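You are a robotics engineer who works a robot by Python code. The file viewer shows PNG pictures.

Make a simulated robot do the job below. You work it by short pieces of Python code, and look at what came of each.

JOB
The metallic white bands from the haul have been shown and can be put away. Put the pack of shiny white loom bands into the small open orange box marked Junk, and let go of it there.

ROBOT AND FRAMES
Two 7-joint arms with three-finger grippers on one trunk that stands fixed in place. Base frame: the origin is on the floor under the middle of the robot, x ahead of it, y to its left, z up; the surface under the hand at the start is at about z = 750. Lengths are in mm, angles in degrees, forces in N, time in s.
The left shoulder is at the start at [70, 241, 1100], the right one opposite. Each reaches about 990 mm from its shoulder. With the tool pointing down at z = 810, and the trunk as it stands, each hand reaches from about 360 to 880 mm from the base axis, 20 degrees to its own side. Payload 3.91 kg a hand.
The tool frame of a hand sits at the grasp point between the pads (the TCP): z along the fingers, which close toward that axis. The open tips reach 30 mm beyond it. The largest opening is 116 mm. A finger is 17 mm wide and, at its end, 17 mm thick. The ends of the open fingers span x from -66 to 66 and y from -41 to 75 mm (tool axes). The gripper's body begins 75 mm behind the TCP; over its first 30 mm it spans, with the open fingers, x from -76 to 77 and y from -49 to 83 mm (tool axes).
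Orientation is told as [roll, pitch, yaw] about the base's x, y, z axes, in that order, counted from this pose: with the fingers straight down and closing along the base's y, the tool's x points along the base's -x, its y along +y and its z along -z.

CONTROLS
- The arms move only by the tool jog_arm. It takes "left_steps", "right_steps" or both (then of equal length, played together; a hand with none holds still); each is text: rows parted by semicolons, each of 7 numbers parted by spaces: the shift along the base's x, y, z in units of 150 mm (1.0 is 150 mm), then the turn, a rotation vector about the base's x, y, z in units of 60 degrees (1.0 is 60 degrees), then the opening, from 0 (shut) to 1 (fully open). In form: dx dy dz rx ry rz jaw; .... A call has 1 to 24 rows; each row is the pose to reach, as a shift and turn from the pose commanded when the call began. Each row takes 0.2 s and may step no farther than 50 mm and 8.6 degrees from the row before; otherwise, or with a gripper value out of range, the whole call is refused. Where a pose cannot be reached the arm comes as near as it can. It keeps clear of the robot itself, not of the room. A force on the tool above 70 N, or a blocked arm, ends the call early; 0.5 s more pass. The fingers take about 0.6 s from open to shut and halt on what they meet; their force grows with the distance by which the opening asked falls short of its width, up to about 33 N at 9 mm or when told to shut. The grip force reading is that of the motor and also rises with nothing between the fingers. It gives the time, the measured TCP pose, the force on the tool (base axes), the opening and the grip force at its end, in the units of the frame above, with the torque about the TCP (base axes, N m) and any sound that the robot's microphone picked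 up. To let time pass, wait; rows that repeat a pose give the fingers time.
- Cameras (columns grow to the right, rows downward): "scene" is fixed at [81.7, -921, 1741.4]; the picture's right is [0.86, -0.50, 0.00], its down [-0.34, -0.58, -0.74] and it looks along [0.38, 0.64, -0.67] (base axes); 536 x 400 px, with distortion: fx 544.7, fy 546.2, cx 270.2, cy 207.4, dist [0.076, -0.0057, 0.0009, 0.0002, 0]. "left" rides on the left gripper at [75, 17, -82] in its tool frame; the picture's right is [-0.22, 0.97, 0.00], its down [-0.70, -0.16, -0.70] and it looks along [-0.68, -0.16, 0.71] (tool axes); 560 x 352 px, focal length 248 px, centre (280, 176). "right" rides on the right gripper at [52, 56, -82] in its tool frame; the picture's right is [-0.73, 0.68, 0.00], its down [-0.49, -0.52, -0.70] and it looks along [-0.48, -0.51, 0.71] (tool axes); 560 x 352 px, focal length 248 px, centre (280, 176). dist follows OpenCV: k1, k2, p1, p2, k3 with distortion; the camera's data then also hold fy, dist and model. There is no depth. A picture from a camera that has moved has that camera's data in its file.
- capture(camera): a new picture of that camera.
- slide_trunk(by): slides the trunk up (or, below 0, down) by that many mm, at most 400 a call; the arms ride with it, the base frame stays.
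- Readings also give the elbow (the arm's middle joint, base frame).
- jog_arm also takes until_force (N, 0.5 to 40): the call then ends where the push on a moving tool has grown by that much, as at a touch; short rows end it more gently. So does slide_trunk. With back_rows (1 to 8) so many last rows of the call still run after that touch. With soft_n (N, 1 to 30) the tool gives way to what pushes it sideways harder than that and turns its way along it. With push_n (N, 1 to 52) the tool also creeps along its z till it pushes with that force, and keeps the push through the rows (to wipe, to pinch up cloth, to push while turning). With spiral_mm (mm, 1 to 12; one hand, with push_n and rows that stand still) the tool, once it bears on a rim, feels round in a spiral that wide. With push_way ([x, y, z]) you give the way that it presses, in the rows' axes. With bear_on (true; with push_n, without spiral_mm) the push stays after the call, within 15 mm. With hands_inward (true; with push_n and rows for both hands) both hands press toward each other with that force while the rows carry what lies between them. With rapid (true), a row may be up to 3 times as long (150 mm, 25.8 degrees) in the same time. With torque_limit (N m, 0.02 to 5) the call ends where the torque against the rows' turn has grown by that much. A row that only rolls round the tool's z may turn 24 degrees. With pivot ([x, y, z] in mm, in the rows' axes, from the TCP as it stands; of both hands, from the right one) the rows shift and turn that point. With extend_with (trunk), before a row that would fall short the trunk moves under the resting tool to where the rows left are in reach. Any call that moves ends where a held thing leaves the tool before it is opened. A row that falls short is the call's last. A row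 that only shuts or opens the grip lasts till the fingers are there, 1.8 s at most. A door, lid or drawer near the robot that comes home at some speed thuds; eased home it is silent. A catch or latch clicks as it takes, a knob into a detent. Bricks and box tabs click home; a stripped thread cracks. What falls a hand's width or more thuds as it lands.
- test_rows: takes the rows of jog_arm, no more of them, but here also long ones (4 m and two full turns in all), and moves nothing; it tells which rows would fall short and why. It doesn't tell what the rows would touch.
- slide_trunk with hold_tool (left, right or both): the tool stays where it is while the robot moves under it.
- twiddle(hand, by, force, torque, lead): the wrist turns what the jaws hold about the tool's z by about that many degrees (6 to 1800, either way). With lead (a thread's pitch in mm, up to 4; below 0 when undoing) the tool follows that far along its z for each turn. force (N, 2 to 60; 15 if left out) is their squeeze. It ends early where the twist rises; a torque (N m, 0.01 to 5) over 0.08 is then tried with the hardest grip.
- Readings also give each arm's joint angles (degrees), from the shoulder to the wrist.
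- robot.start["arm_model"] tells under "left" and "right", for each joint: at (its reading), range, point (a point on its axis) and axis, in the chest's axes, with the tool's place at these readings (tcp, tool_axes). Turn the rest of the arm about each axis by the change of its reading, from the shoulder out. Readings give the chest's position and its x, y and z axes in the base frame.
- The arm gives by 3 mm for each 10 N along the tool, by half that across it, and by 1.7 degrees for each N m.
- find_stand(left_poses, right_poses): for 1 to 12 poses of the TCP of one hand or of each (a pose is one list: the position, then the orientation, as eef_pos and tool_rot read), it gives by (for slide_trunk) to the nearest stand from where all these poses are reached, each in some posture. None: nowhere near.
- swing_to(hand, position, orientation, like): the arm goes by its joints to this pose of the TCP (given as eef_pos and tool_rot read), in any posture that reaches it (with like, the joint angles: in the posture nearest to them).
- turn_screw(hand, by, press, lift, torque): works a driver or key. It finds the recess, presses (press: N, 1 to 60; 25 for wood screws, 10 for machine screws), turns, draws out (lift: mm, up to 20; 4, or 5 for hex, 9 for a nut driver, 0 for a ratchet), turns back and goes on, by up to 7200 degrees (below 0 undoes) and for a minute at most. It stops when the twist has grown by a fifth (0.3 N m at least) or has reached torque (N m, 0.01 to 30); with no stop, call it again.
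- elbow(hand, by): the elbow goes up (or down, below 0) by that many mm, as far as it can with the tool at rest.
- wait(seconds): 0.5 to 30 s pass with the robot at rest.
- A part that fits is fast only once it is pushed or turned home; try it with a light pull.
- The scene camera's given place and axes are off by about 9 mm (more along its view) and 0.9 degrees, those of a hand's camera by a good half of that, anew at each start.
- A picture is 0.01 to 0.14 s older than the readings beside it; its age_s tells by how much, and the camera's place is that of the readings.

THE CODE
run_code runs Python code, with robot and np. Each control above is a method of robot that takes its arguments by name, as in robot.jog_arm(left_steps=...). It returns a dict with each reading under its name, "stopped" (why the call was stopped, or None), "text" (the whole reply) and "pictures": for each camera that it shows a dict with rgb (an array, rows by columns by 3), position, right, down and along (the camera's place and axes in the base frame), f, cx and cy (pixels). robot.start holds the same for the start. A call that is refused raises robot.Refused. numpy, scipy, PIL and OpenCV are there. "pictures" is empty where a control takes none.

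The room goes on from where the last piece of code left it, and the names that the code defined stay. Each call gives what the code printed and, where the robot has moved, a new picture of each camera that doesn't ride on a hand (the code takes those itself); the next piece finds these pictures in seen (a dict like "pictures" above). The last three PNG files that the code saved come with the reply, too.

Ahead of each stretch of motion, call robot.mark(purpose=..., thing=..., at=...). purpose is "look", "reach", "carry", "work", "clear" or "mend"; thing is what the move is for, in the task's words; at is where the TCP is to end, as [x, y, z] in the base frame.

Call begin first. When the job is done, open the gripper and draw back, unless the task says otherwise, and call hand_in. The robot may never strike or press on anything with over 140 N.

Request:
begin()

```text
The code runs in /workdir/runs/start0.
t: 0.0
left_eef_pos: [604.5, -55.6, 1070.2]
left_tool_rot: [0.2, 0.0, 0.0]
left_force: [0.3, 0.2, 0.1]
left_wrist_torque: [0.02, 0.03, -0.04]
left_gripper_width: 116.2
left_grip_force: 0.0
left_joint angles: [147.0, -8.8, 33.7, 76.3, 12.6, -85.0, 61.4]
left_elbow: [294.0, 166.9, 1388.1]
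right_eef_pos: [613.2, -241.4, 1069.0]
right_tool_rot: [-0.1, 0.1, 0.1]
right_force: [0.2, 0.2, -0.4]
right_wrist_torque: [-0.02, 0.02, -0.02]
right_gripper_width: 116.0
right_grip_force: 0.0
right_joint angles: [155.3, 17.0, 16.3, 92.4, -0.5, -81.1, 40.7]
right_elbow: [249.4, -340.7, 1413.5]
trunk travel left (down, up): [-637.0, 203.0]
chest position: [4.1, -0.0, 1099.6]
chest axes: [[1.0, 0.0, -0.0041], [0.0, 1.0, 0.0011], [0.0041, -0.0011, 1.0]]
at 0 s; pictures: scene
```

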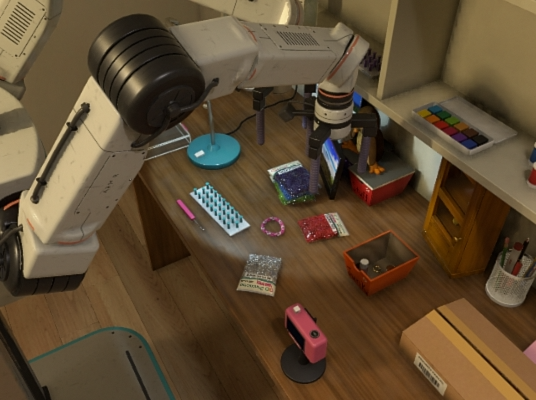

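```python
from PIL import Image
import cv2
print(robot.start.keys())
print(robot.start['arm_model'])
P={}
for c in ['scene','left','right']:
    r=robot.capture(camera=c)
    p=r['pictures'][c];P[c]=p
    print({k:v for k,v in p.items() if k!='rgb'})
    im=Image.fromarray(p['rgb']); im=im.resize((im.width*2,im.height*2),Image.LANCZOS); im.save(f'{c}0.png')
print(r['text'])
```

```text
dict_keys(['stopped', 'text', 't', 'left_eef_pos', 'left_tool_rot', 'left_force', 'left_wrist_torque', 'left_gripper_width', 'left_grip_force', 'left_joint angles', 'left_elbow', 'right_eef_pos', 'right_tool_rot', 'right_force', 'right_wrist_torque', 'right_gripper_width', 'right_grip_force', 'right_joint angles', 'right_elbow', 'trunk travel left (down, up)', 'chest position', 'chest axes', 'pictures', 'arm_model'])
{'left': {'at': [146.97, -8.79, 33.65, 76.26, 12.64, -85.0, 61.42], 'range': [[-66.0, 170.0], [-23.0, 147.0], [-147.0, 147.0], [2.0, 144.0], [-164.0, 164.0], [-164.0, 164.0], [-172.0, 172.0]], 'point': [[65.5, 166.3, 0.5], [65.5, 242.2, 0.4], [125.0, 225.4, 92.6], [284.9, 168.2, 290.9], [391.9, 96.7, 282.6], [594.0, -54.0, 200.7], [594.4, -54.1, 145.7]], 'axis': [[0.0, -1.0, 0.0011], [-0.8406, 0.0006, 0.5417], [-0.5354, 0.1519, -0.8309], [0.5347, 0.8224, -0.1942], [-0.7623, 0.5686, 0.3092], [-0.7639, -0.4138, 0.4952], [-0.0073, 0.0013, 1.0]], 'slides': [False, False, False, False, False, False, False], 'tcp': [595.6, -54.3, -24.3], 'tool_axes': [[-1.0, -0.0002, -0.0073], [-0.0002, 1.0, -0.0013], [0.0073, -0.0013, -1.0]]}, 'right': {'at': [155.25, 17.04, 16.29, 92.36, -0.49, -81.14, 40.69], 'range': [[-66.0, 170.0], [-23.0, 147.0], [-147.0, 147.0], [2.0, 144.0], [-164.0, 164.0], [-164.0, 164.0], [-172.0, 172.0]], 'point': [[65.5, -163.8, 0.8], [65.5, -239.7, 0.9], [109.6, -272.2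, 97.5], [241.9, -339.2, 312.5], [367.1, -313.4, 295.5], [603.1, -239.3, 200.2], [603.5, -239.4, 145.2]], 'axis': [[0.0, -1.0, 0.0011], [0.9098, -0.0005, -0.4149], [0.3967, -0.2921, 0.8702], [-0.1384, 0.9181, 0.3713], [0.8904, 0.2795, -0.3593], [0.5684, -0.6573, -0.4949], [0.0076, -0.0015, -1.0]], 'slides': [False, False, False, False, False, False, False], 'tcp': [604.8, -239.6, -24.8], 'tool_axes': [[-1.0, 0.0, -0.0076], [0.0, 1.0, -0.0015], [0.0076, -0.0015, -1.0]]}}
{'position': array([  81.7, -921. , 1741.4]), 'right': array([ 0.8636, -0.5041,  0.    ]), 'down': array([-0.3367, -0.5769, -0.7442]), 'along': array([ 0.3751,  0.6427, -0.668 ]), 'f': 544.7, 'cx': 270.2, 'cy': 207.4, 'fy': 546.2, 'dist': array([ 0.076 , -0.0057,  0.0009,  0.0002,  0.    ]), 'model': 'radial', 'age_s': 0.044}
{'position': array([ 527.6,  -38.7, 1152.7]), 'right': array([0.2228, 0.9749, 0.0023]), 'down': array([ 0.6969, -0.161 ,  0.6987]), 'along': array([ 0.6816, -0.1541, -0.7154]), 'f': 247.5, 'cx': 280.0, 'cy': 176.0, 'age_s': 0.037}
{'position': array([ 562.4, -185.3, 1151.9]), 'right': array([ 7.330e-01,  6.802e-01, -4.000e-04]), 'down': array([ 0.4874, -0.5248,  0.6978]), 'along': array([ 0.4744, -0.5118, -0.7163]), 'f': 247.5, 'cx': 280.0, 'cy': 176.0, 'age_s': 0.043}
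taken
at 0 s; pictures: scene0.png, left0.png, right0.png
```

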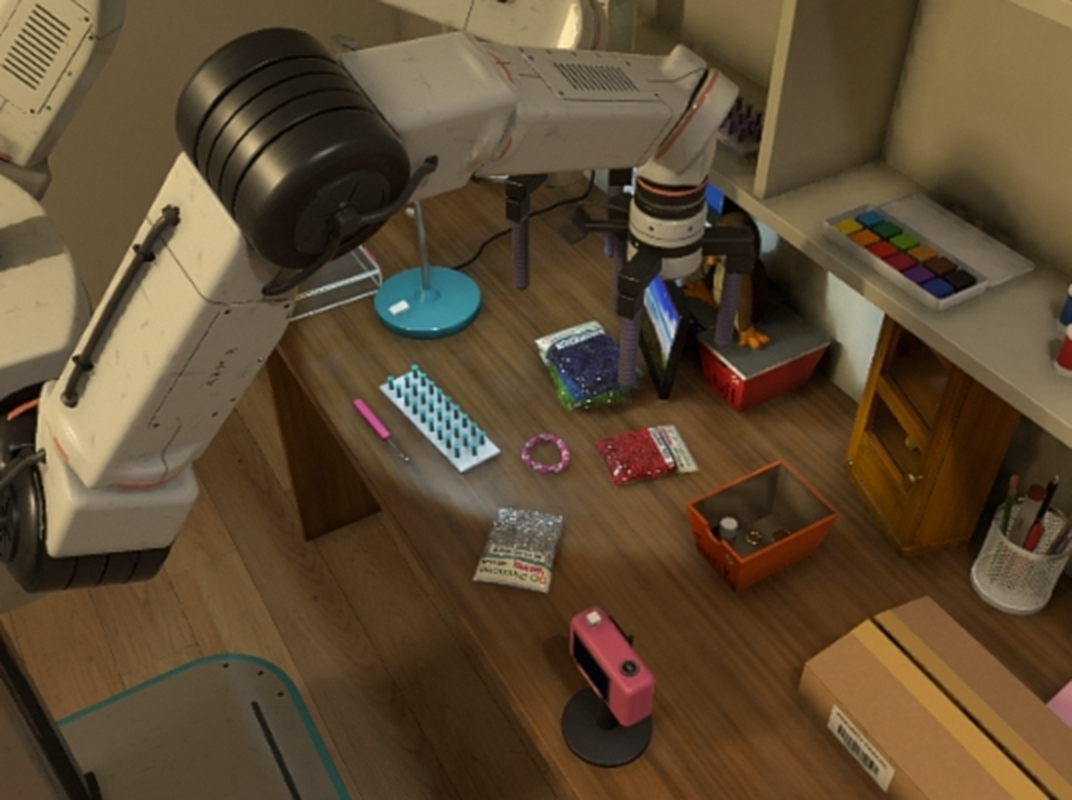

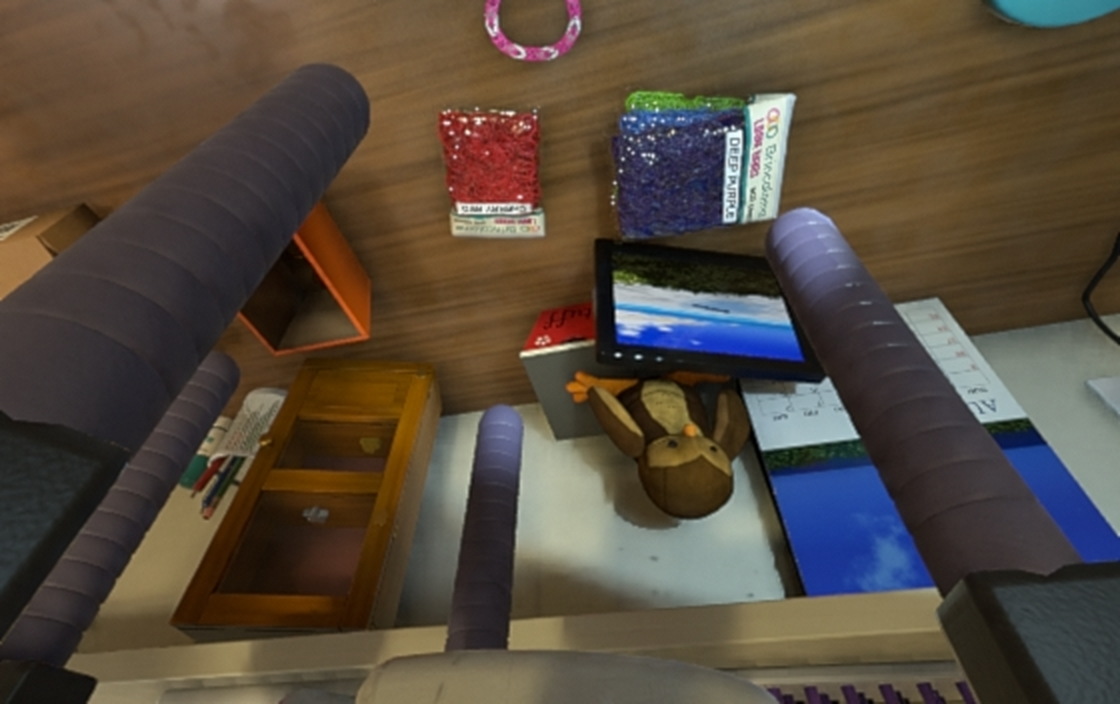

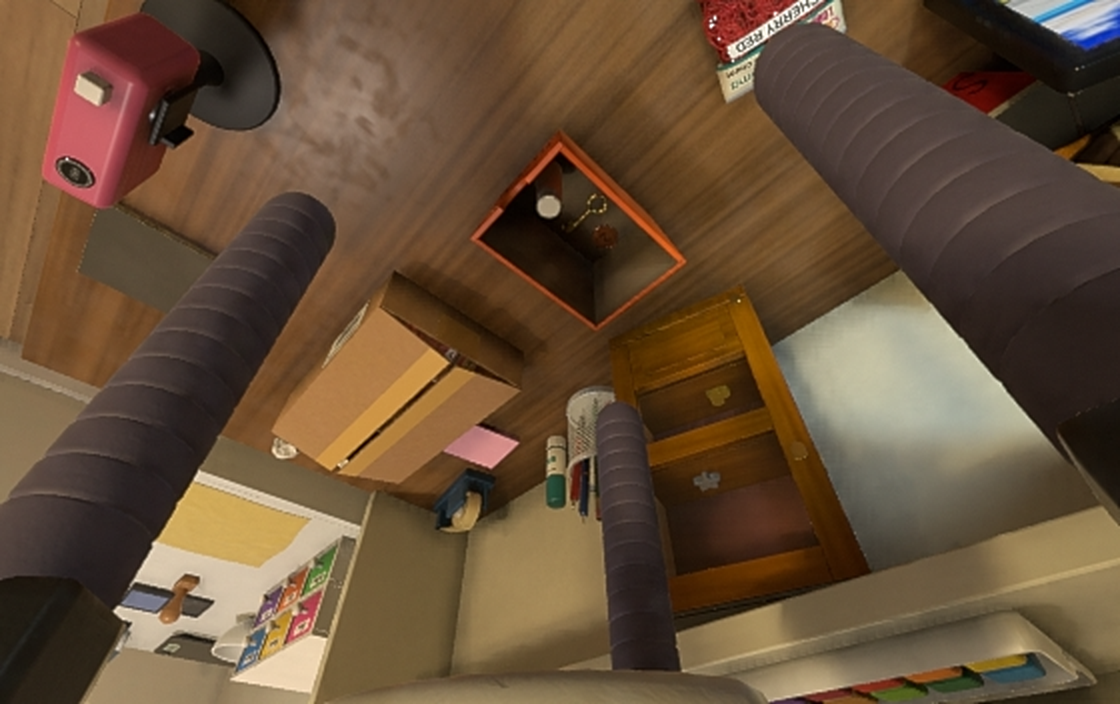

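```python
def ray(p,u,v):
    if 'dist' in p:
        K=np.array([[p['f'],0,p['cx']],[0,p['fy'],p['cy']],[0,0,1]])
        x,y=cv2.undistortPoints(np.array([[[u,v]]],float),K,np.array(p['dist']))[0,0]
    else:
        x,y=(u-p['cx'])/p['f'],(v-p['cy'])/p['f']
    d=x*np.array(p['right'])+y*np.array(p['down'])+np.array(p['along'])
    return np.array(p['position']),d/np.linalg.norm(d)
def onz(p,u,v,z):
    o,d=ray(p,u,v); return o+d*(z-o[2])/d[2]
def tri(obs):
    A=np.zeros((3,3));b=np.zeros(3);rs=[]
    for p,u,v in obs:
        o,d=ray(p,u,v);M=np.eye(3)-np.outer(d,d);A+=M;b+=M@o;rs.append((o,M))
    X=np.linalg.solve(A,b)
    return X.round(1),[round(float(np.linalg.norm(M@(X-o))),1) for o,M in rs]
def proj(p,X):
    d=np.array(X,float)-p['position'];x,y,z=d@p['right'],d@p['down'],d@p['along'];x/=z;y/=z
    if 'dist' in p:
        k1,k2,p1,p2,k3=p['dist'];r2=x*x+y*y;s=1+k1*r2+k2*r2*r2
        x,y=x*s+2*p1*x*y+p2*(r2+2*x*x),y*s+p1*(r2+2*y*y)+2*p2*x*y
    return np.array([p['cx']+p['f']*x,p['cy']+p.get('fy',p['f'])*y])
def crop(p,box,s,name):
    im=Image.fromarray(p['rgb']).crop(box);im=im.resize((im.width*s,im.height*s),Image.BICUBIC);im.save(name)
crop(P['scene'],(220,235,300,310),12,'a.png')
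crop(P['scene'],(330,220,430,305),10,'b.png')
crop(P['right'],(225,55,355,175),8,'c.png')
```

```text
at 0 s; pictures: a.png, b.png, c.png
```

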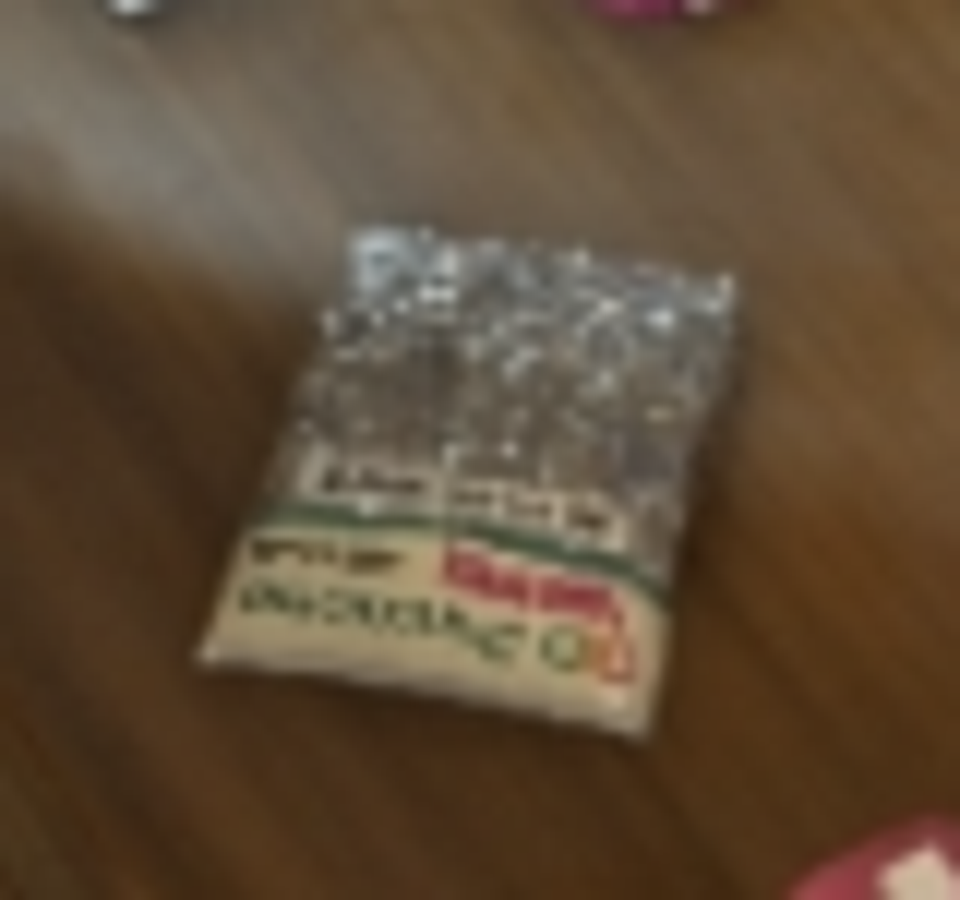

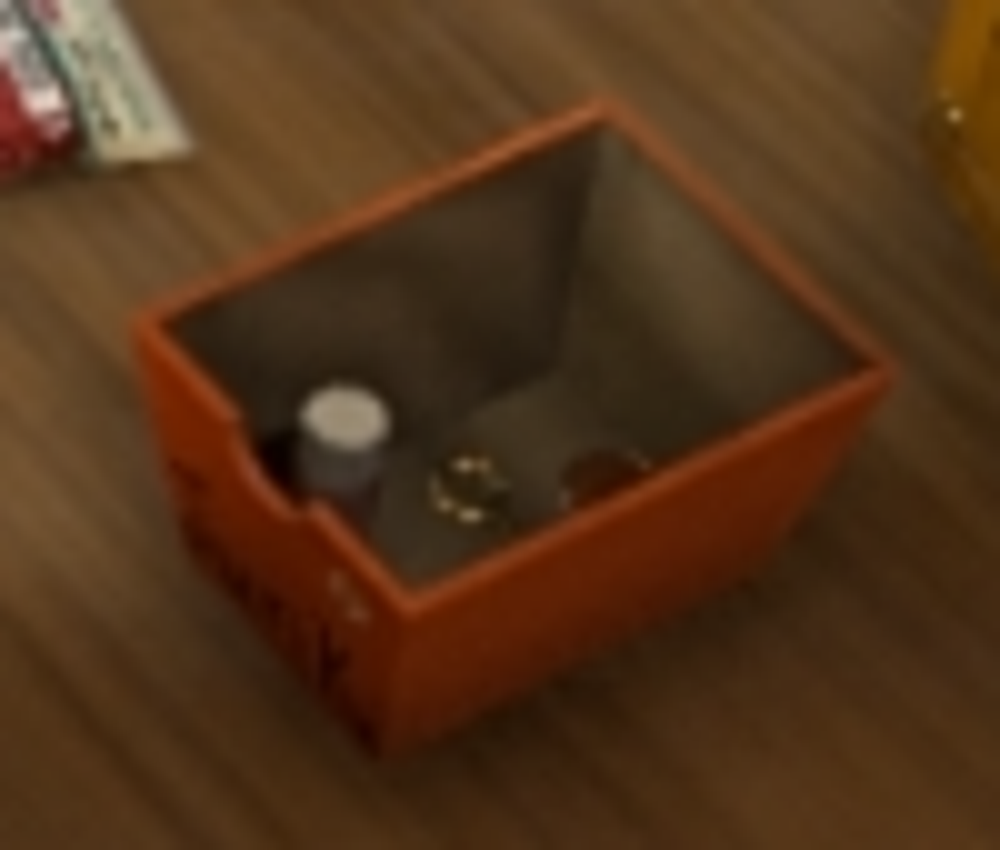

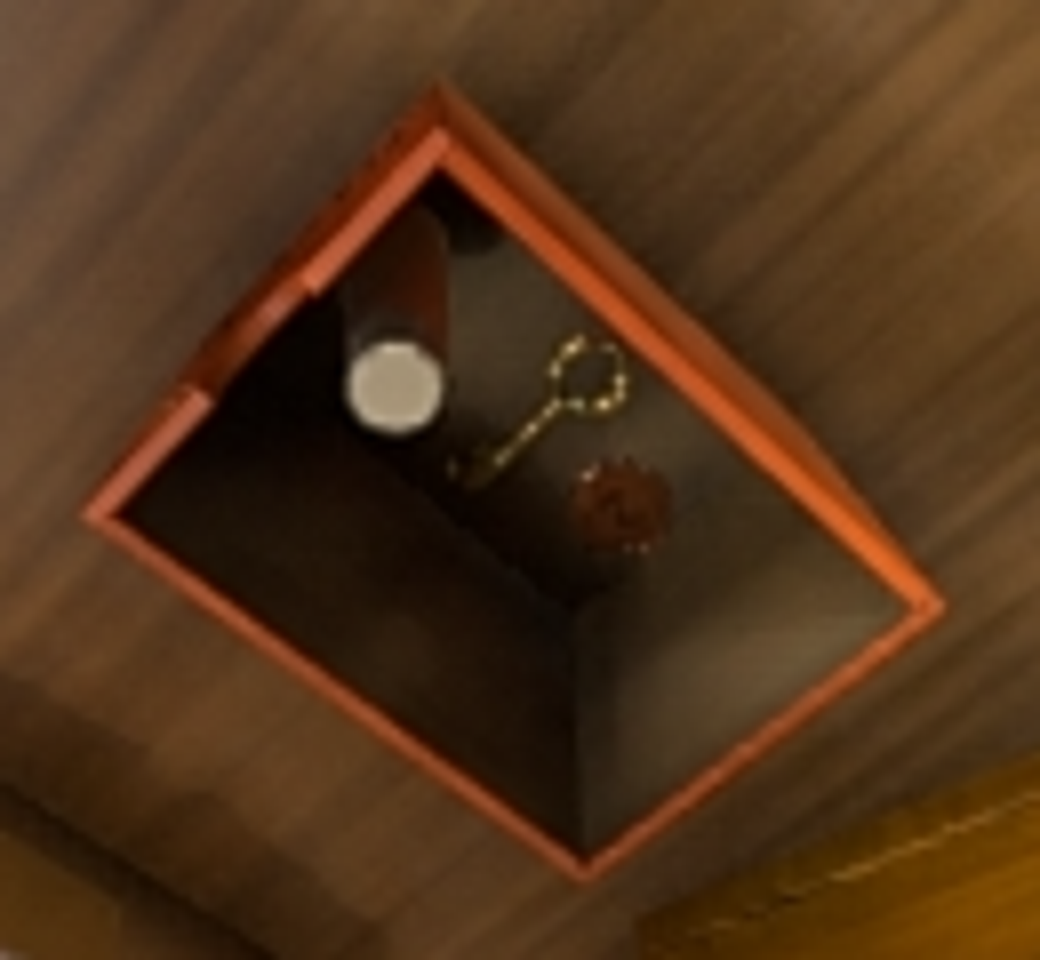

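```python
S,R,L=P['scene'],P['right'],P['left']
sb=lambda u,v:(S,330+u/10-.5,220+v/10-.5)
rb=lambda u,v:(R,225+u/8-.5,55+v/8-.5)
for n,a,b in [('near-left',(132,322),(440,128)),('far-left',(605,95),(945,605)),('far-right',(897,372),(583,883)),('near-right',(408,612),(80,515)),('bottle',(345,415),(394,387)),('ring',(470,488),(588,375)),('cap',(608,485),(622,505))]:
    print(n,tri([sb(*a),rb(*b)]))
print('far-left 3',tri([sb(605,95),rb(945,605),(L,369/2,338/2)]), tri([rb(945,605),(L,369/2,338/2)]))
print('far-right 3',tri([sb(897,372),rb(583,883),(L,276/2,354/2)]), tri([rb(583,883),(L,276/2,354/2)]))
print('bottom nr',onz(*sb(388,760),750))
print('bottom nl',onz(*rb(440,80),750))
sa=lambda u,v:(S,220+u/12-.5,235+v/12-.5)
C=[onz(*sa(*q),755) for q in [(355,228),(738,272),(648,742),(195,660)]]
print(np.round(C,1),[np.linalg.norm(C[i]-C[i-1]) for i in range(4)],np.mean(C,0))
# red pack corners
print(tri([(S,697/2,470/2),(L,451/2,236/2),(R,727/2,103/2)]))
print(tri([(S,673/2,425/2),(L,545/2,237/2)]))
print('pink cam button',tri([(S,593/2,617/2),(R,90/2,88/2)]), 'dial',tri([(S,629/2,667/2),(R,75/2,172/2)]))
print('cam base',onz(S,606/2,728/2,755))
crop(P['left'],(205,35,410,130),6,'a.png')
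```

```text
near-left (array([ 644.6, -272.9,  849.8]), [3.2, 3.2])
far-left (array([ 774.4, -273.5,  851.7]), [8.2, 8.2])
far-right (array([ 778.7, -369.4,  845.1]), [8.0, 8.0])
near-right (array([ 646.5, -368. ,  845.2]), [4.7, 4.7])
bottle (array([ 672.4, -313.5,  840.8]), [4.8, 4.8])
ring (array([ 719.7, -308.2,  784.1]), [5.9, 5.9])
cap (array([ 746.9, -324.1,  784.3]), [6.5, 6.5])
far-left 3 (array([ 778.8, -269.6,  840.9]), [11.5, 8.1, 7.6]) (array([ 794. , -283.2,  810.2]), [1.3, 1.3])
far-right 3 (array([ 782.2, -366.7,  835.6]), [11.1, 8.1, 8.2]) (array([ 803.7, -394.8,  796.4]), [1.4, 1.4])
bottom nr [ 680.81573799 -342.14428718  750.        ]
bottom nl [ 661.18951761 -293.21656339  750.        ]
[[ 504.5  -92.8  755. ]
 [ 566.4 -143.1  755. ]
 [ 488.9 -238.3  755. ]
 [ 423.5 -177.   755. ]] [np.float64(116.91601094841751), np.float64(79.7998628440983), np.float64(122.8110452791146), np.float64(89.66060773641021)] [ 495.82413226 -162.81597767  755.        ]
(array([ 732.1, -185.9,  777.7]), [6.7, 6.5, 6.3])
(array([ 753.4, -102.2,  779.4]), [6.7, 6.7])
pink cam button (array([ 451.5, -387.1,  901.6]), [0.1, 0.1]) dial (array([ 451.7, -447.2,  895.3]), [0.9, 0.9])
cam base [ 452.65835366 -418.3612294   755.        ]
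at 0 s; pictures: a.png
```

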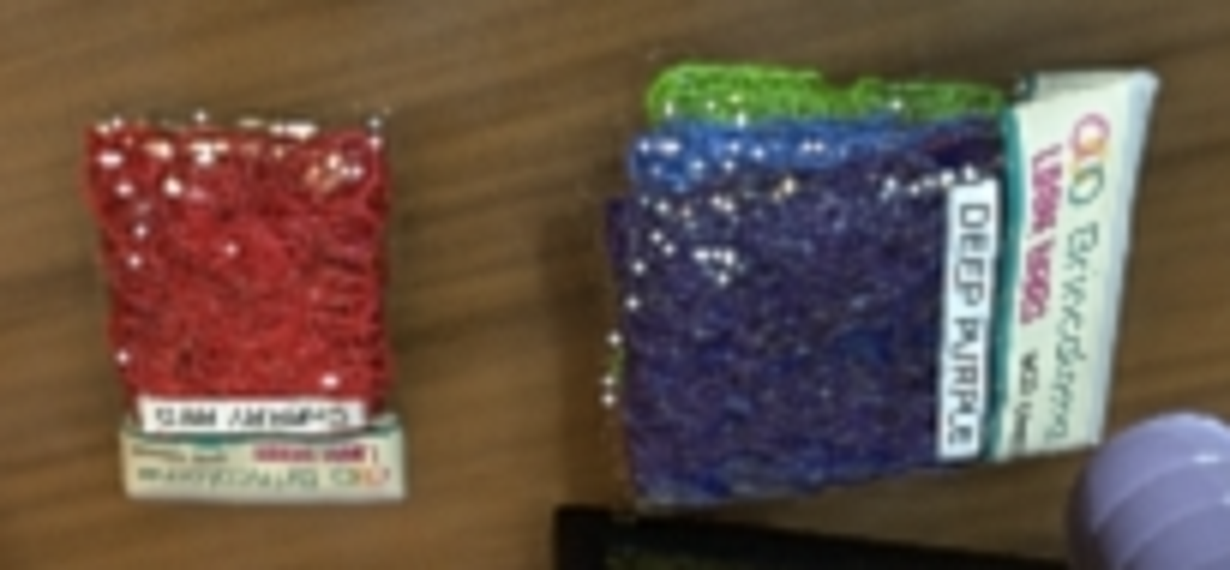

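```python
def avg(c,n=6):
    ps=[robot.capture(camera=c)['pictures'][c] for _ in range(n)]
    p=dict(ps[-1]);p['rgb']=np.mean([q['rgb'].astype(float) for q in ps],0).round().astype(np.uint8);return p
S,R,L=avg('scene',4),avg('right',3),avg('left',3)
from PIL import ImageDraw
def gcrop(p,box,s,name,step=10,gamma=0.75,pts=None):
    a=(255*(p['rgb']/255.)**gamma).astype(np.uint8)
    im=Image.fromarray(a).crop(box);im=im.resize((im.width*s,im.height*s),Image.BICUBIC);d=ImageDraw.Draw(im)
    for u in range((box[0]//step+1)*step,box[2],step):
        x=(u-box[0]+.5)*s;d.line([(x,0),(x,8)],fill='yellow');d.text((x+2,8),str(u),fill='yellow')
    for v in range((box[1]//step+1)*step,box[3],step):
        y=(v-box[1]+.5)*s;d.line([(0,y),(8,y)],fill='yellow');d.text((10,y-5),str(v),fill='yellow')
    for X in (pts if pts is not None else []):
        u,v=proj(p,X);x,y=(u-box[0]+.5)*s,(v-box[1]+.5)*s;d.ellipse([x-3,y-3,x+3,y+3],outline='cyan')
    im.save(name)
tips=[]
for h in ['left','right']:
    T=np.array(robot.start[h+'_eef_pos'])
    for dx,dy in [(0,66.5),(57.6,-33.2),(-57.6,-33.2)]:
        tips+= [T+[dx,dy,-21.5],T+[dx,dy,30]]
gcrop(S,(235,70,425,250),6,'a.png',pts=tips)
gcrop(R,(0,0,560,352),2,'b.png',50,pts=tips[6:])
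gcrop(L,(0,0,560,352),2,'c.png',50,pts=tips)
```

```text
at 0 s; pictures: a.png, b.png, c.png
```

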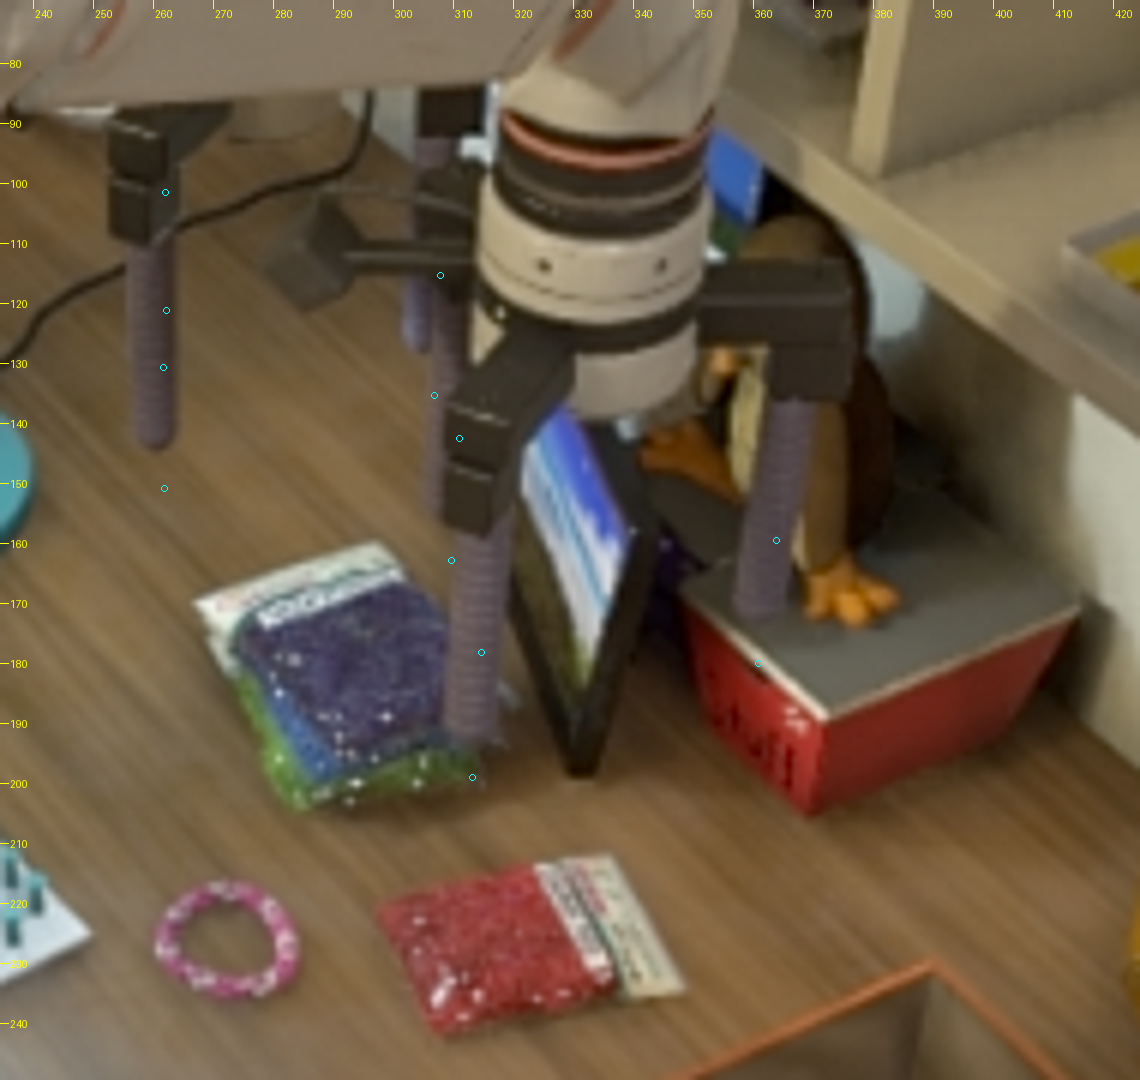

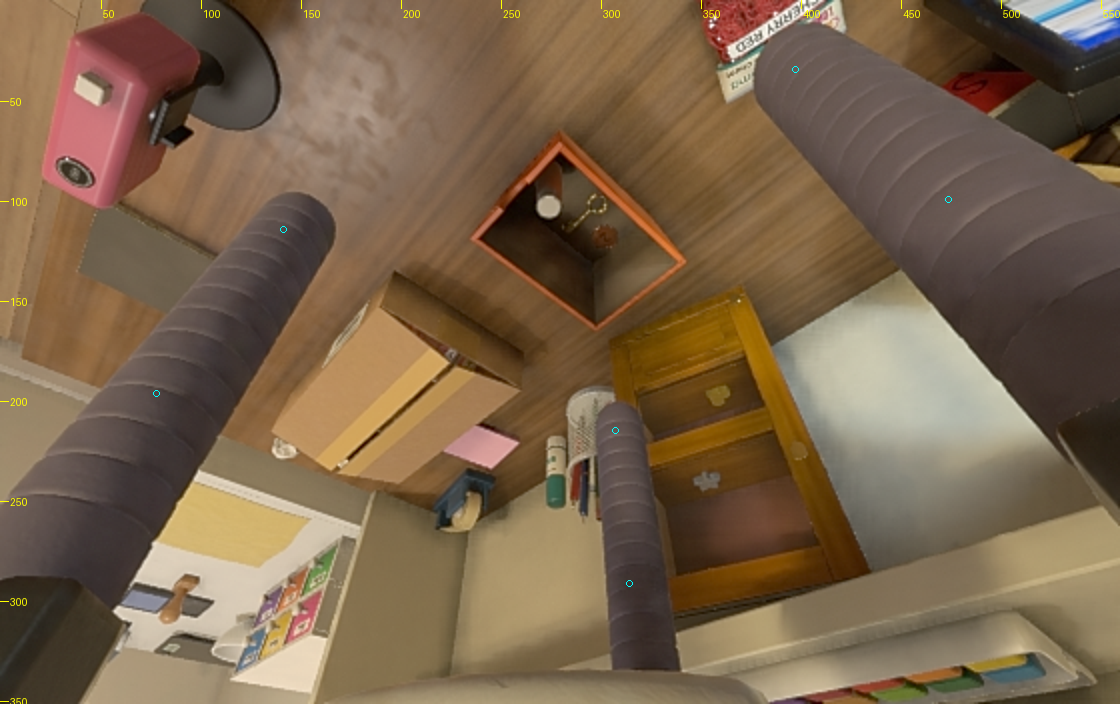

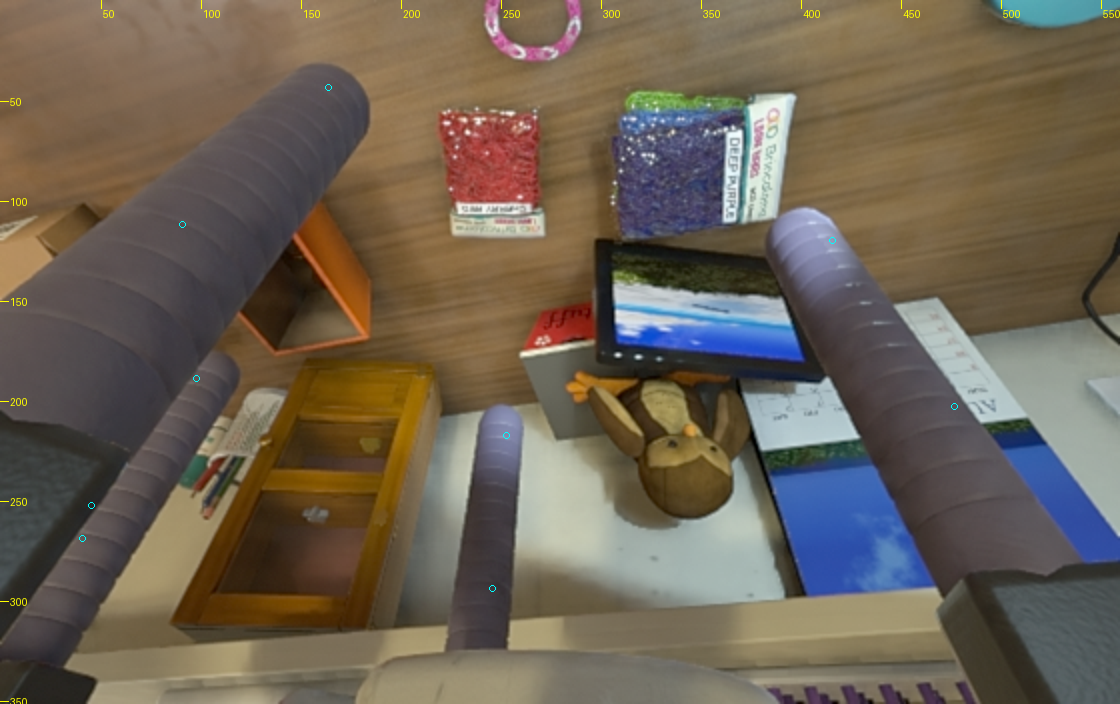

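```python
gcrop(S,(325,185,475,335),7,'a.png')
gcrop(R,(185,0,435,205),5,'b.png')
gcrop(L,(110,0,330,230),5,'c.png')
```

```text
at 0 s; pictures: a.png, b.png, c.png
```

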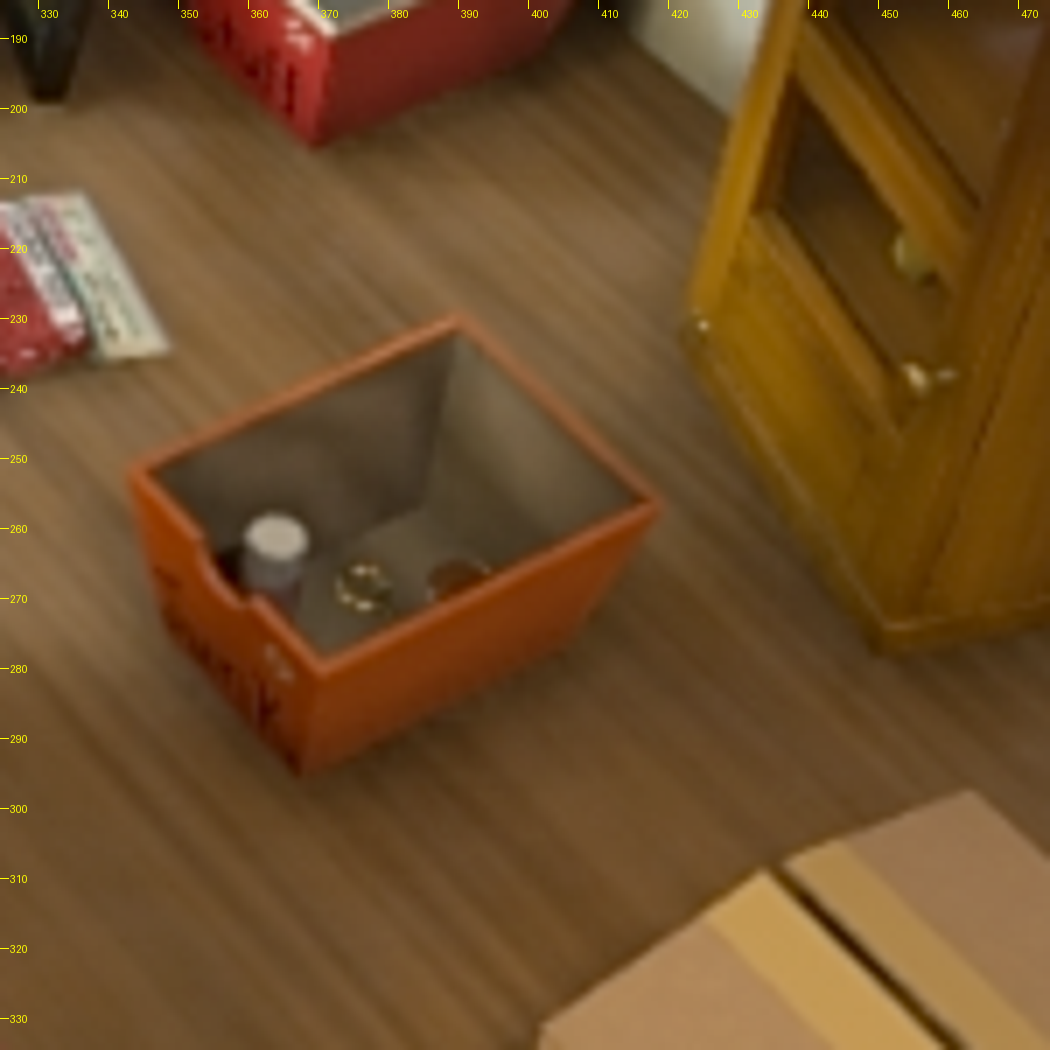

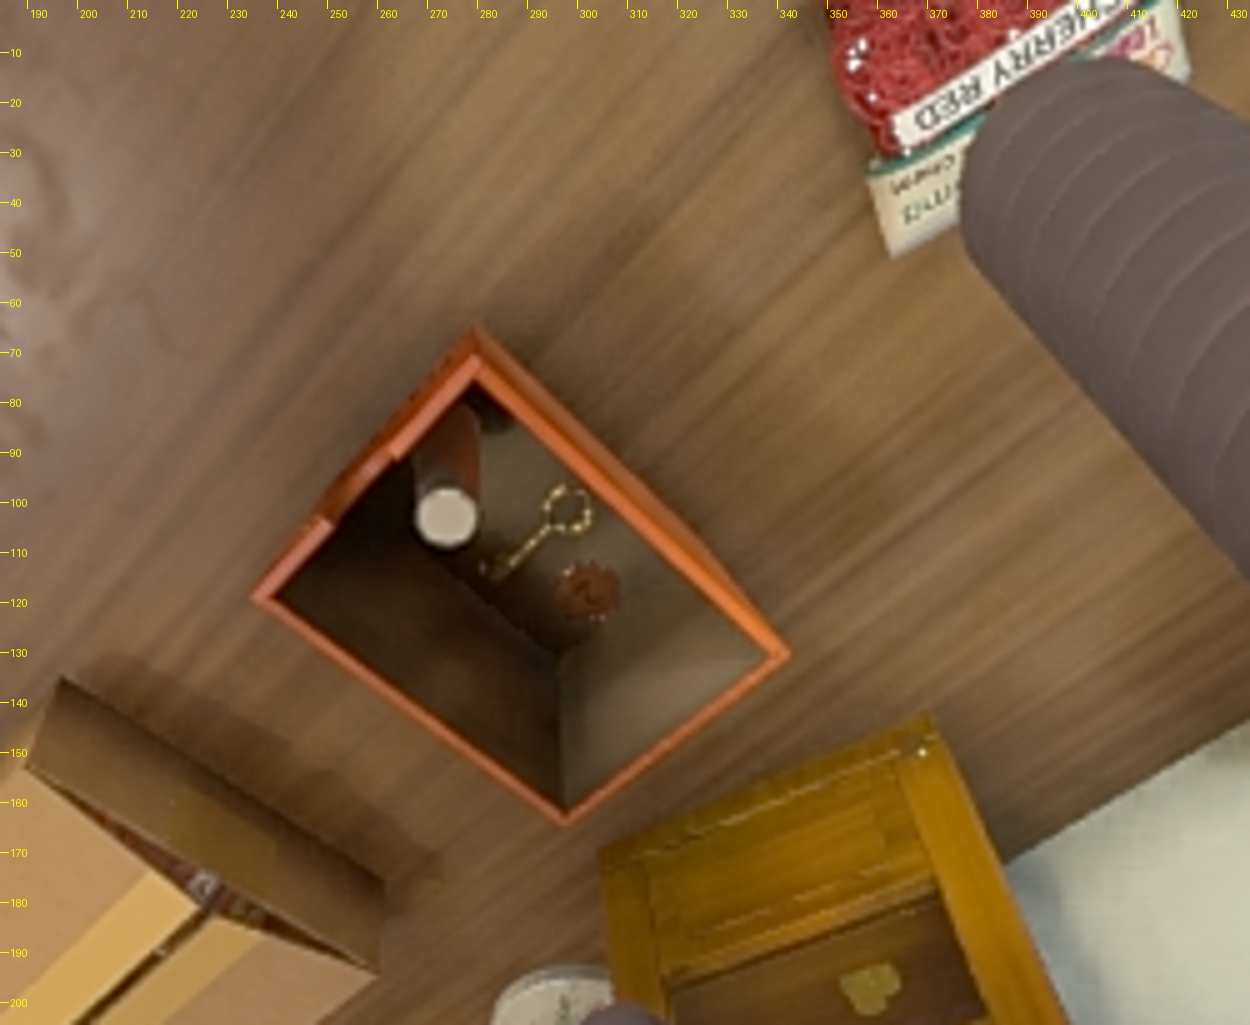

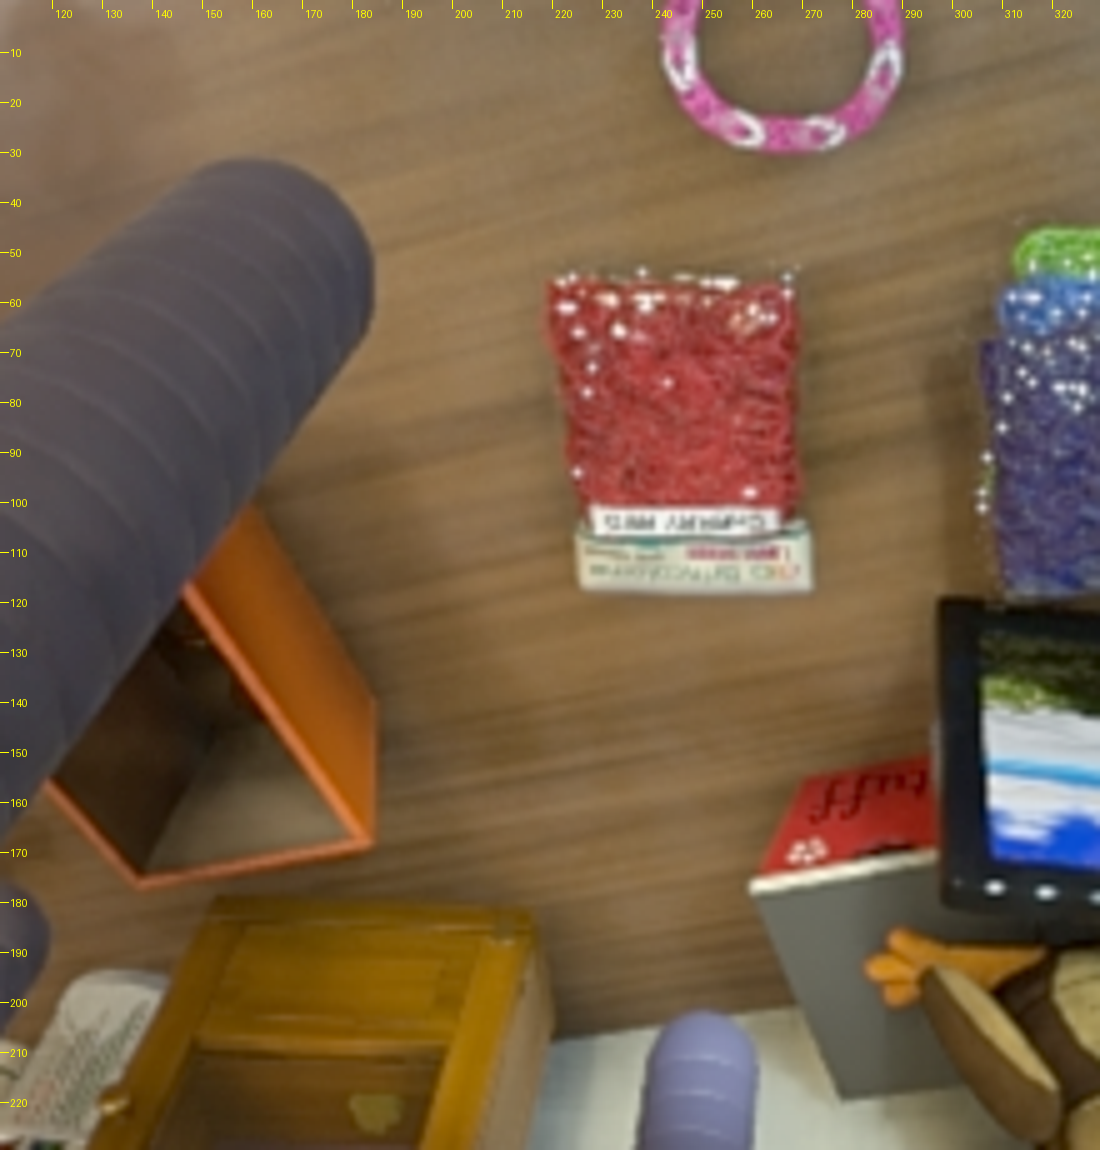

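```python
from scipy.optimize import least_squares
from scipy.spatial.transform import Rotation as Rot
def corr(p,c):
    q=dict(p);M=np.array([p['right'],p['down'],p['along']]).T
    q['position']=np.array(p['position'])+M@c[:3];M2=M@Rot.from_rotvec(np.radians(c[3:])).as_matrix()
    q['right'],q['down'],q['along']=M2.T;return q
pics={'S':('s',S),'R':('r',R),'L':('l',L)}
s7=lambda u,v:('S',325+u/7-.5,185+v/7-.5)
s6=lambda u,v:('S',235+u/6-.5,70+v/6-.5)
r5=lambda u,v:('R',185+u/5-.5,v/5-.5)
l5=lambda u,v:('L',110+u/5-.5,v/5-.5)
feat={
'nl':[s7(124,467),r5(476,354)],
'fl':[s7(460,312),r5(792,654),l5(375,848)],
'fr':[s7(664,508),r5(566,827),l5(139,888)],
'nr':[s7(322,677),r5(250,596)],
'bottle':[s7(277,537),r5(446,517)],
'ring':[s7(364,588),r5(567,510)],
'red1':[s7(171,352),r5(893,258),l5(580,590)],
'red2':[s7(83,192),r5(1192,78),l5(814,591)],
'yel':[r5(870,986),l5(376,1112)],
'stuff':[s6(827,718),l5(749,886)],
'card1':[s7(972,790),r5(379,975)],
'card2':[s7(540,1025),r5(25,768)],
'btn':[('S',593/2-.25,617/2-.25),('R',90/2-.25,88/2-.25)],
'dial':[('S',629/2-.25,667/2-.25),('R',75/2-.25,172/2-.25)],
'knob':[s7(917,377),l5(113,1105)],
}
TL,TR=np.array(robot.start['left_eef_pos']),np.array(robot.start['right_eef_pos'])
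FA,FB,FC=np.array([0,66.5,-21.5]),np.array([-57.6,-33.2,-21.5]),np.array([57.6,-33.2,-21.5])
known=[(TL+FB,('S',259.8,140.3),1),(TL+FC,('S',305.3,124.5),1),(TR+FB,('S',313,189.3),1),(TR+FC,('S',361.2,168.8),1),
(TR+FA,('R',403,36),3),(TR+FB,('R',148,115),3),(TR+FC,('R',309.5,212),3),
(TL+FB,('L',160,55),3),(TL+FA,('L',401,122),3),(TL+FC,('L',250,213),3),(TR+FC,('L',108,187),2)]
def BA():
    names=list(feat)
    X0=[tri([(pics[k][1],u,v) for k,u,v in feat[n]])[0] for n in names]
    def unpack(x): return {'s':x[0:6],'r':x[6:12],'l':x[12:18]},dict(zip(names,x[18:].reshape(-1,3)))
    def res(x):
        c,X=unpack(x);Q={k:corr(p,c[t]) for k,(t,p) in pics.items()};r=[]
        for n in names:
            for k,u,v in feat[n]: r+=list((proj(Q[k],X[n])-[u,v])/0.6)
        for Y,(k,u,v),s in known: r+=list((proj(Q[k],Y)-[u,v])/s)
        r+=list(c['s']/[6,6,10,.6,.6,.6])+list(c['r']/[3,3,5,.35,.35,.35])+list(c['l']/[3,3,5,.35,.35,.35])
        zs=np.array([X[n][2] for n in ['nl','fl','fr','nr']]);r+=list((zs-zs.mean())/1)
        return np.array(r)
    o=least_squares(res,np.r_[np.zeros(18),np.ravel(X0)],loss='soft_l1')
    c,X=unpack(o.x);print('cost',o.cost,{k:v.round(2) for k,v in c.items()})
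    Q={k:corr(p,c[t]) for k,(t,p) in pics.items()}
    for n in names: print(n,X[n].round(1),[round(float(np.linalg.norm(proj(Q[k],X[n])-[u,v])),1) for k,u,v in feat[n]])
    print([round(float(np.linalg.norm(proj(Q[k],Y)-[u,v])),1) for Y,(k,u,v),s in known])
    return c,X,Q
cc,X,Q=BA()
C=np.array([onz(Q['S'],220+u/12-.5,235+v/12-.5,757) for u,v in [(355,228),(738,272),(648,742),(195,660)]])
print(C.round(1),[np.linalg.norm(C[i]-C[i-1]).round(1) for i in range(4)],C.mean(0))
print('box bottom nr',onz(Q['S'],*s7(301,778)[1:],750),'nl',onz(Q['R'],*r5(476,322)[1:],750),'fl',onz(Q['L'],*l5(377,702)[1:],750))
```

```text
cost 64.49810945977592 {'s': array([-1.8 , -1.29,  7.82, -1.13,  0.2 ,  0.32]), 'r': array([-2.93,  0.67, -2.18, -0.03,  0.27, -0.02]), 'l': array([  3.74,   0.97, -10.82,  -0.17,  -0.61,   0.14])}
nl [ 647.  -279.5  823.8] [0.2, 0.1]
fl [ 784.5 -279.9  823.9] [0.1, 0.3, 0.5]
fr [ 784.2 -379.7  823.6] [0.3, 0.2, 0.1]
nr [ 646.7 -379.6  823.7] [0.3, 0.2]
bottle [ 675.4 -322.8  815.7] [0.1, 0.1]
ring [ 725.3 -316.5  755. ] [0.1, 0.1]
red1 [ 739.3 -192.3  751.4] [0.2, 0.2, 0.1]
red2 [ 761.7 -107.8  748.8] [0.3, 0.3, 0.3]
yel [ 917.6 -346.7  841.1] [0.1, 0.2]
stuff [ 834.1 -149.5  827.2] [0.3, 0.2]
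card1 [ 798.5 -501.8  806.5] [0.0, 0.0]
card2 [ 632.6 -501.2  807. ] [0.4, 0.4]
btn [ 444.3 -398.7  890.1] [0.1, 0.0]
dial [ 444.6 -459.2  885.2] [0.1, 0.1]
knob [ 845.7 -409.8  877.3] [0.0, 0.0]
[0.7, 0.5, 0.8, 0.8, 2.1, 1.5, 1.1, 9.6, 1.0, 2.2, 77.6]
[[ 489.9 -124.3  757. ]
 [ 550.1 -173.8  757. ]
 [ 474.7 -264.6  757. ]
 [ 411.1 -204.4  757. ]] [np.float64(112.4), np.float64(77.9), np.float64(118.0), np.float64(87.7)] [ 481.4398155  -191.74904347  757.        ]
box bottom nr [ 660.93807809 -365.93912076  750.        ] nl [ 659.91633647 -293.07750641  750.        ] fl [ 769.64769987 -293.61943931  750.        ]
at 0 s; pictures: none, as the robot has not moved
```

```python
known[-1]=(TR+FA,('L',108,187),2)
cc,X,Q=BA()
C=np.array([onz(Q['S'],220+u/12-.5,235+v/12-.5,755) for u,v in [(355,228),(738,272),(648,742),(195,660)]])
print(C.round(1),[np.linalg.norm(C[i]-C[i-1]).round(1) for i in range(4)],C.mean(0))
print('box bottom nr',onz(Q['S'],*s7(301,778)[1:],750),'nl',onz(Q['R'],*r5(476,322)[1:],750),'fl',onz(Q['L'],*l5(377,702)[1:],750))
# red pack as a model of the pack's shape
for n,o in [('label1',[s6(610,967),r5(900,147),l5(594,533)]),('label2',[s6(590,972),r5(891,119),l5(590,506)]),('label3',[s6(535,868),l5(779,510)])]:
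    print(n,tri([(Q[k],u,v) for k,u,v in o]))
print([onz(Q['L'],*l5(*q)[1:],757).round(1) for q in [(548,283),(800,285),(800,515),(580,515)]])
gcrop(Q['S'],(225,240,295,305),14,'a.png')
```

```text
cost 10.995130558201584 {'s': array([-1.12, -1.07,  6.41, -1.13,  0.15,  0.36]), 'r': array([-3.01,  0.61, -1.82,  0.08,  0.37,  0.01]), 'l': array([ 3.4 ,  0.51, -9.73, -0.15, -0.45,  0.19])}
nl [ 647.4 -279.   822.2] [0.2, 0.1]
fl [ 785.4 -279.3  822.2] [0.1, 0.3, 0.4]
fr [ 785.1 -379.2  821.8] [0.3, 0.1, 0.1]
nr [ 647.1 -379.3  822.1] [0.3, 0.2]
bottle [ 675.8 -322.3  814.2] [0.1, 0.1]
ring [ 726.  -316.   753.2] [0.1, 0.1]
red1 [ 740.  -191.4  749.7] [0.3, 0.2, 0.1]
red2 [ 762.3 -106.6  747.4] [0.2, 0.2, 0.2]
yel [ 920.2 -347.   838.1] [0.1, 0.1]
stuff [ 834.9 -148.7  825.6] [0.3, 0.2]
card1 [ 799.4 -501.7  804.6] [0.0, 0.0]
card2 [ 633.  -501.1  805.3] [0.4, 0.4]
btn [ 444.4 -398.6  888.9] [0.0, 0.0]
dial [ 444.8 -459.1  883.9] [0.1, 0.0]
knob [ 846.9 -409.3  875.1] [0.1, 0.1]
[0.7, 0.5, 0.9, 0.8, 2.2, 1.0, 1.7, 8.3, 0.2, 2.0, 1.8]
[[ 490.2 -122.8  755. ]
 [ 550.5 -172.5  755. ]
 [ 474.9 -263.6  755. ]
 [ 411.1 -203.1  755. ]] [np.float64(112.7), np.float64(78.1), np.float64(118.3), np.float64(87.9)] [ 481.67167188 -190.52397384  755.        ]
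box bottom nr [ 660.36038645 -366.4660769   750.        ] nl [ 659.89131221 -292.01900976  750.        ] fl [ 769.41288526 -291.51833056  750.        ]
label1 (array([ 712. , -173.2,  762.3]), [0.1, 0.8, 0.9])
label2 (array([ 703.5, -171. ,  761.8]), [0.1, 0.3, 0.2])
label3 (array([ 719.8, -107.5,  761.5]), [0.1, 0.1])
[array([ 632.6, -157.3,  757. ]), array([651.1, -81.6, 757. ]), array([ 725.7, -101.7,  757. ]), array([ 707.9, -177.3,  757. ])]
at 0 s; pictures: a.png
```

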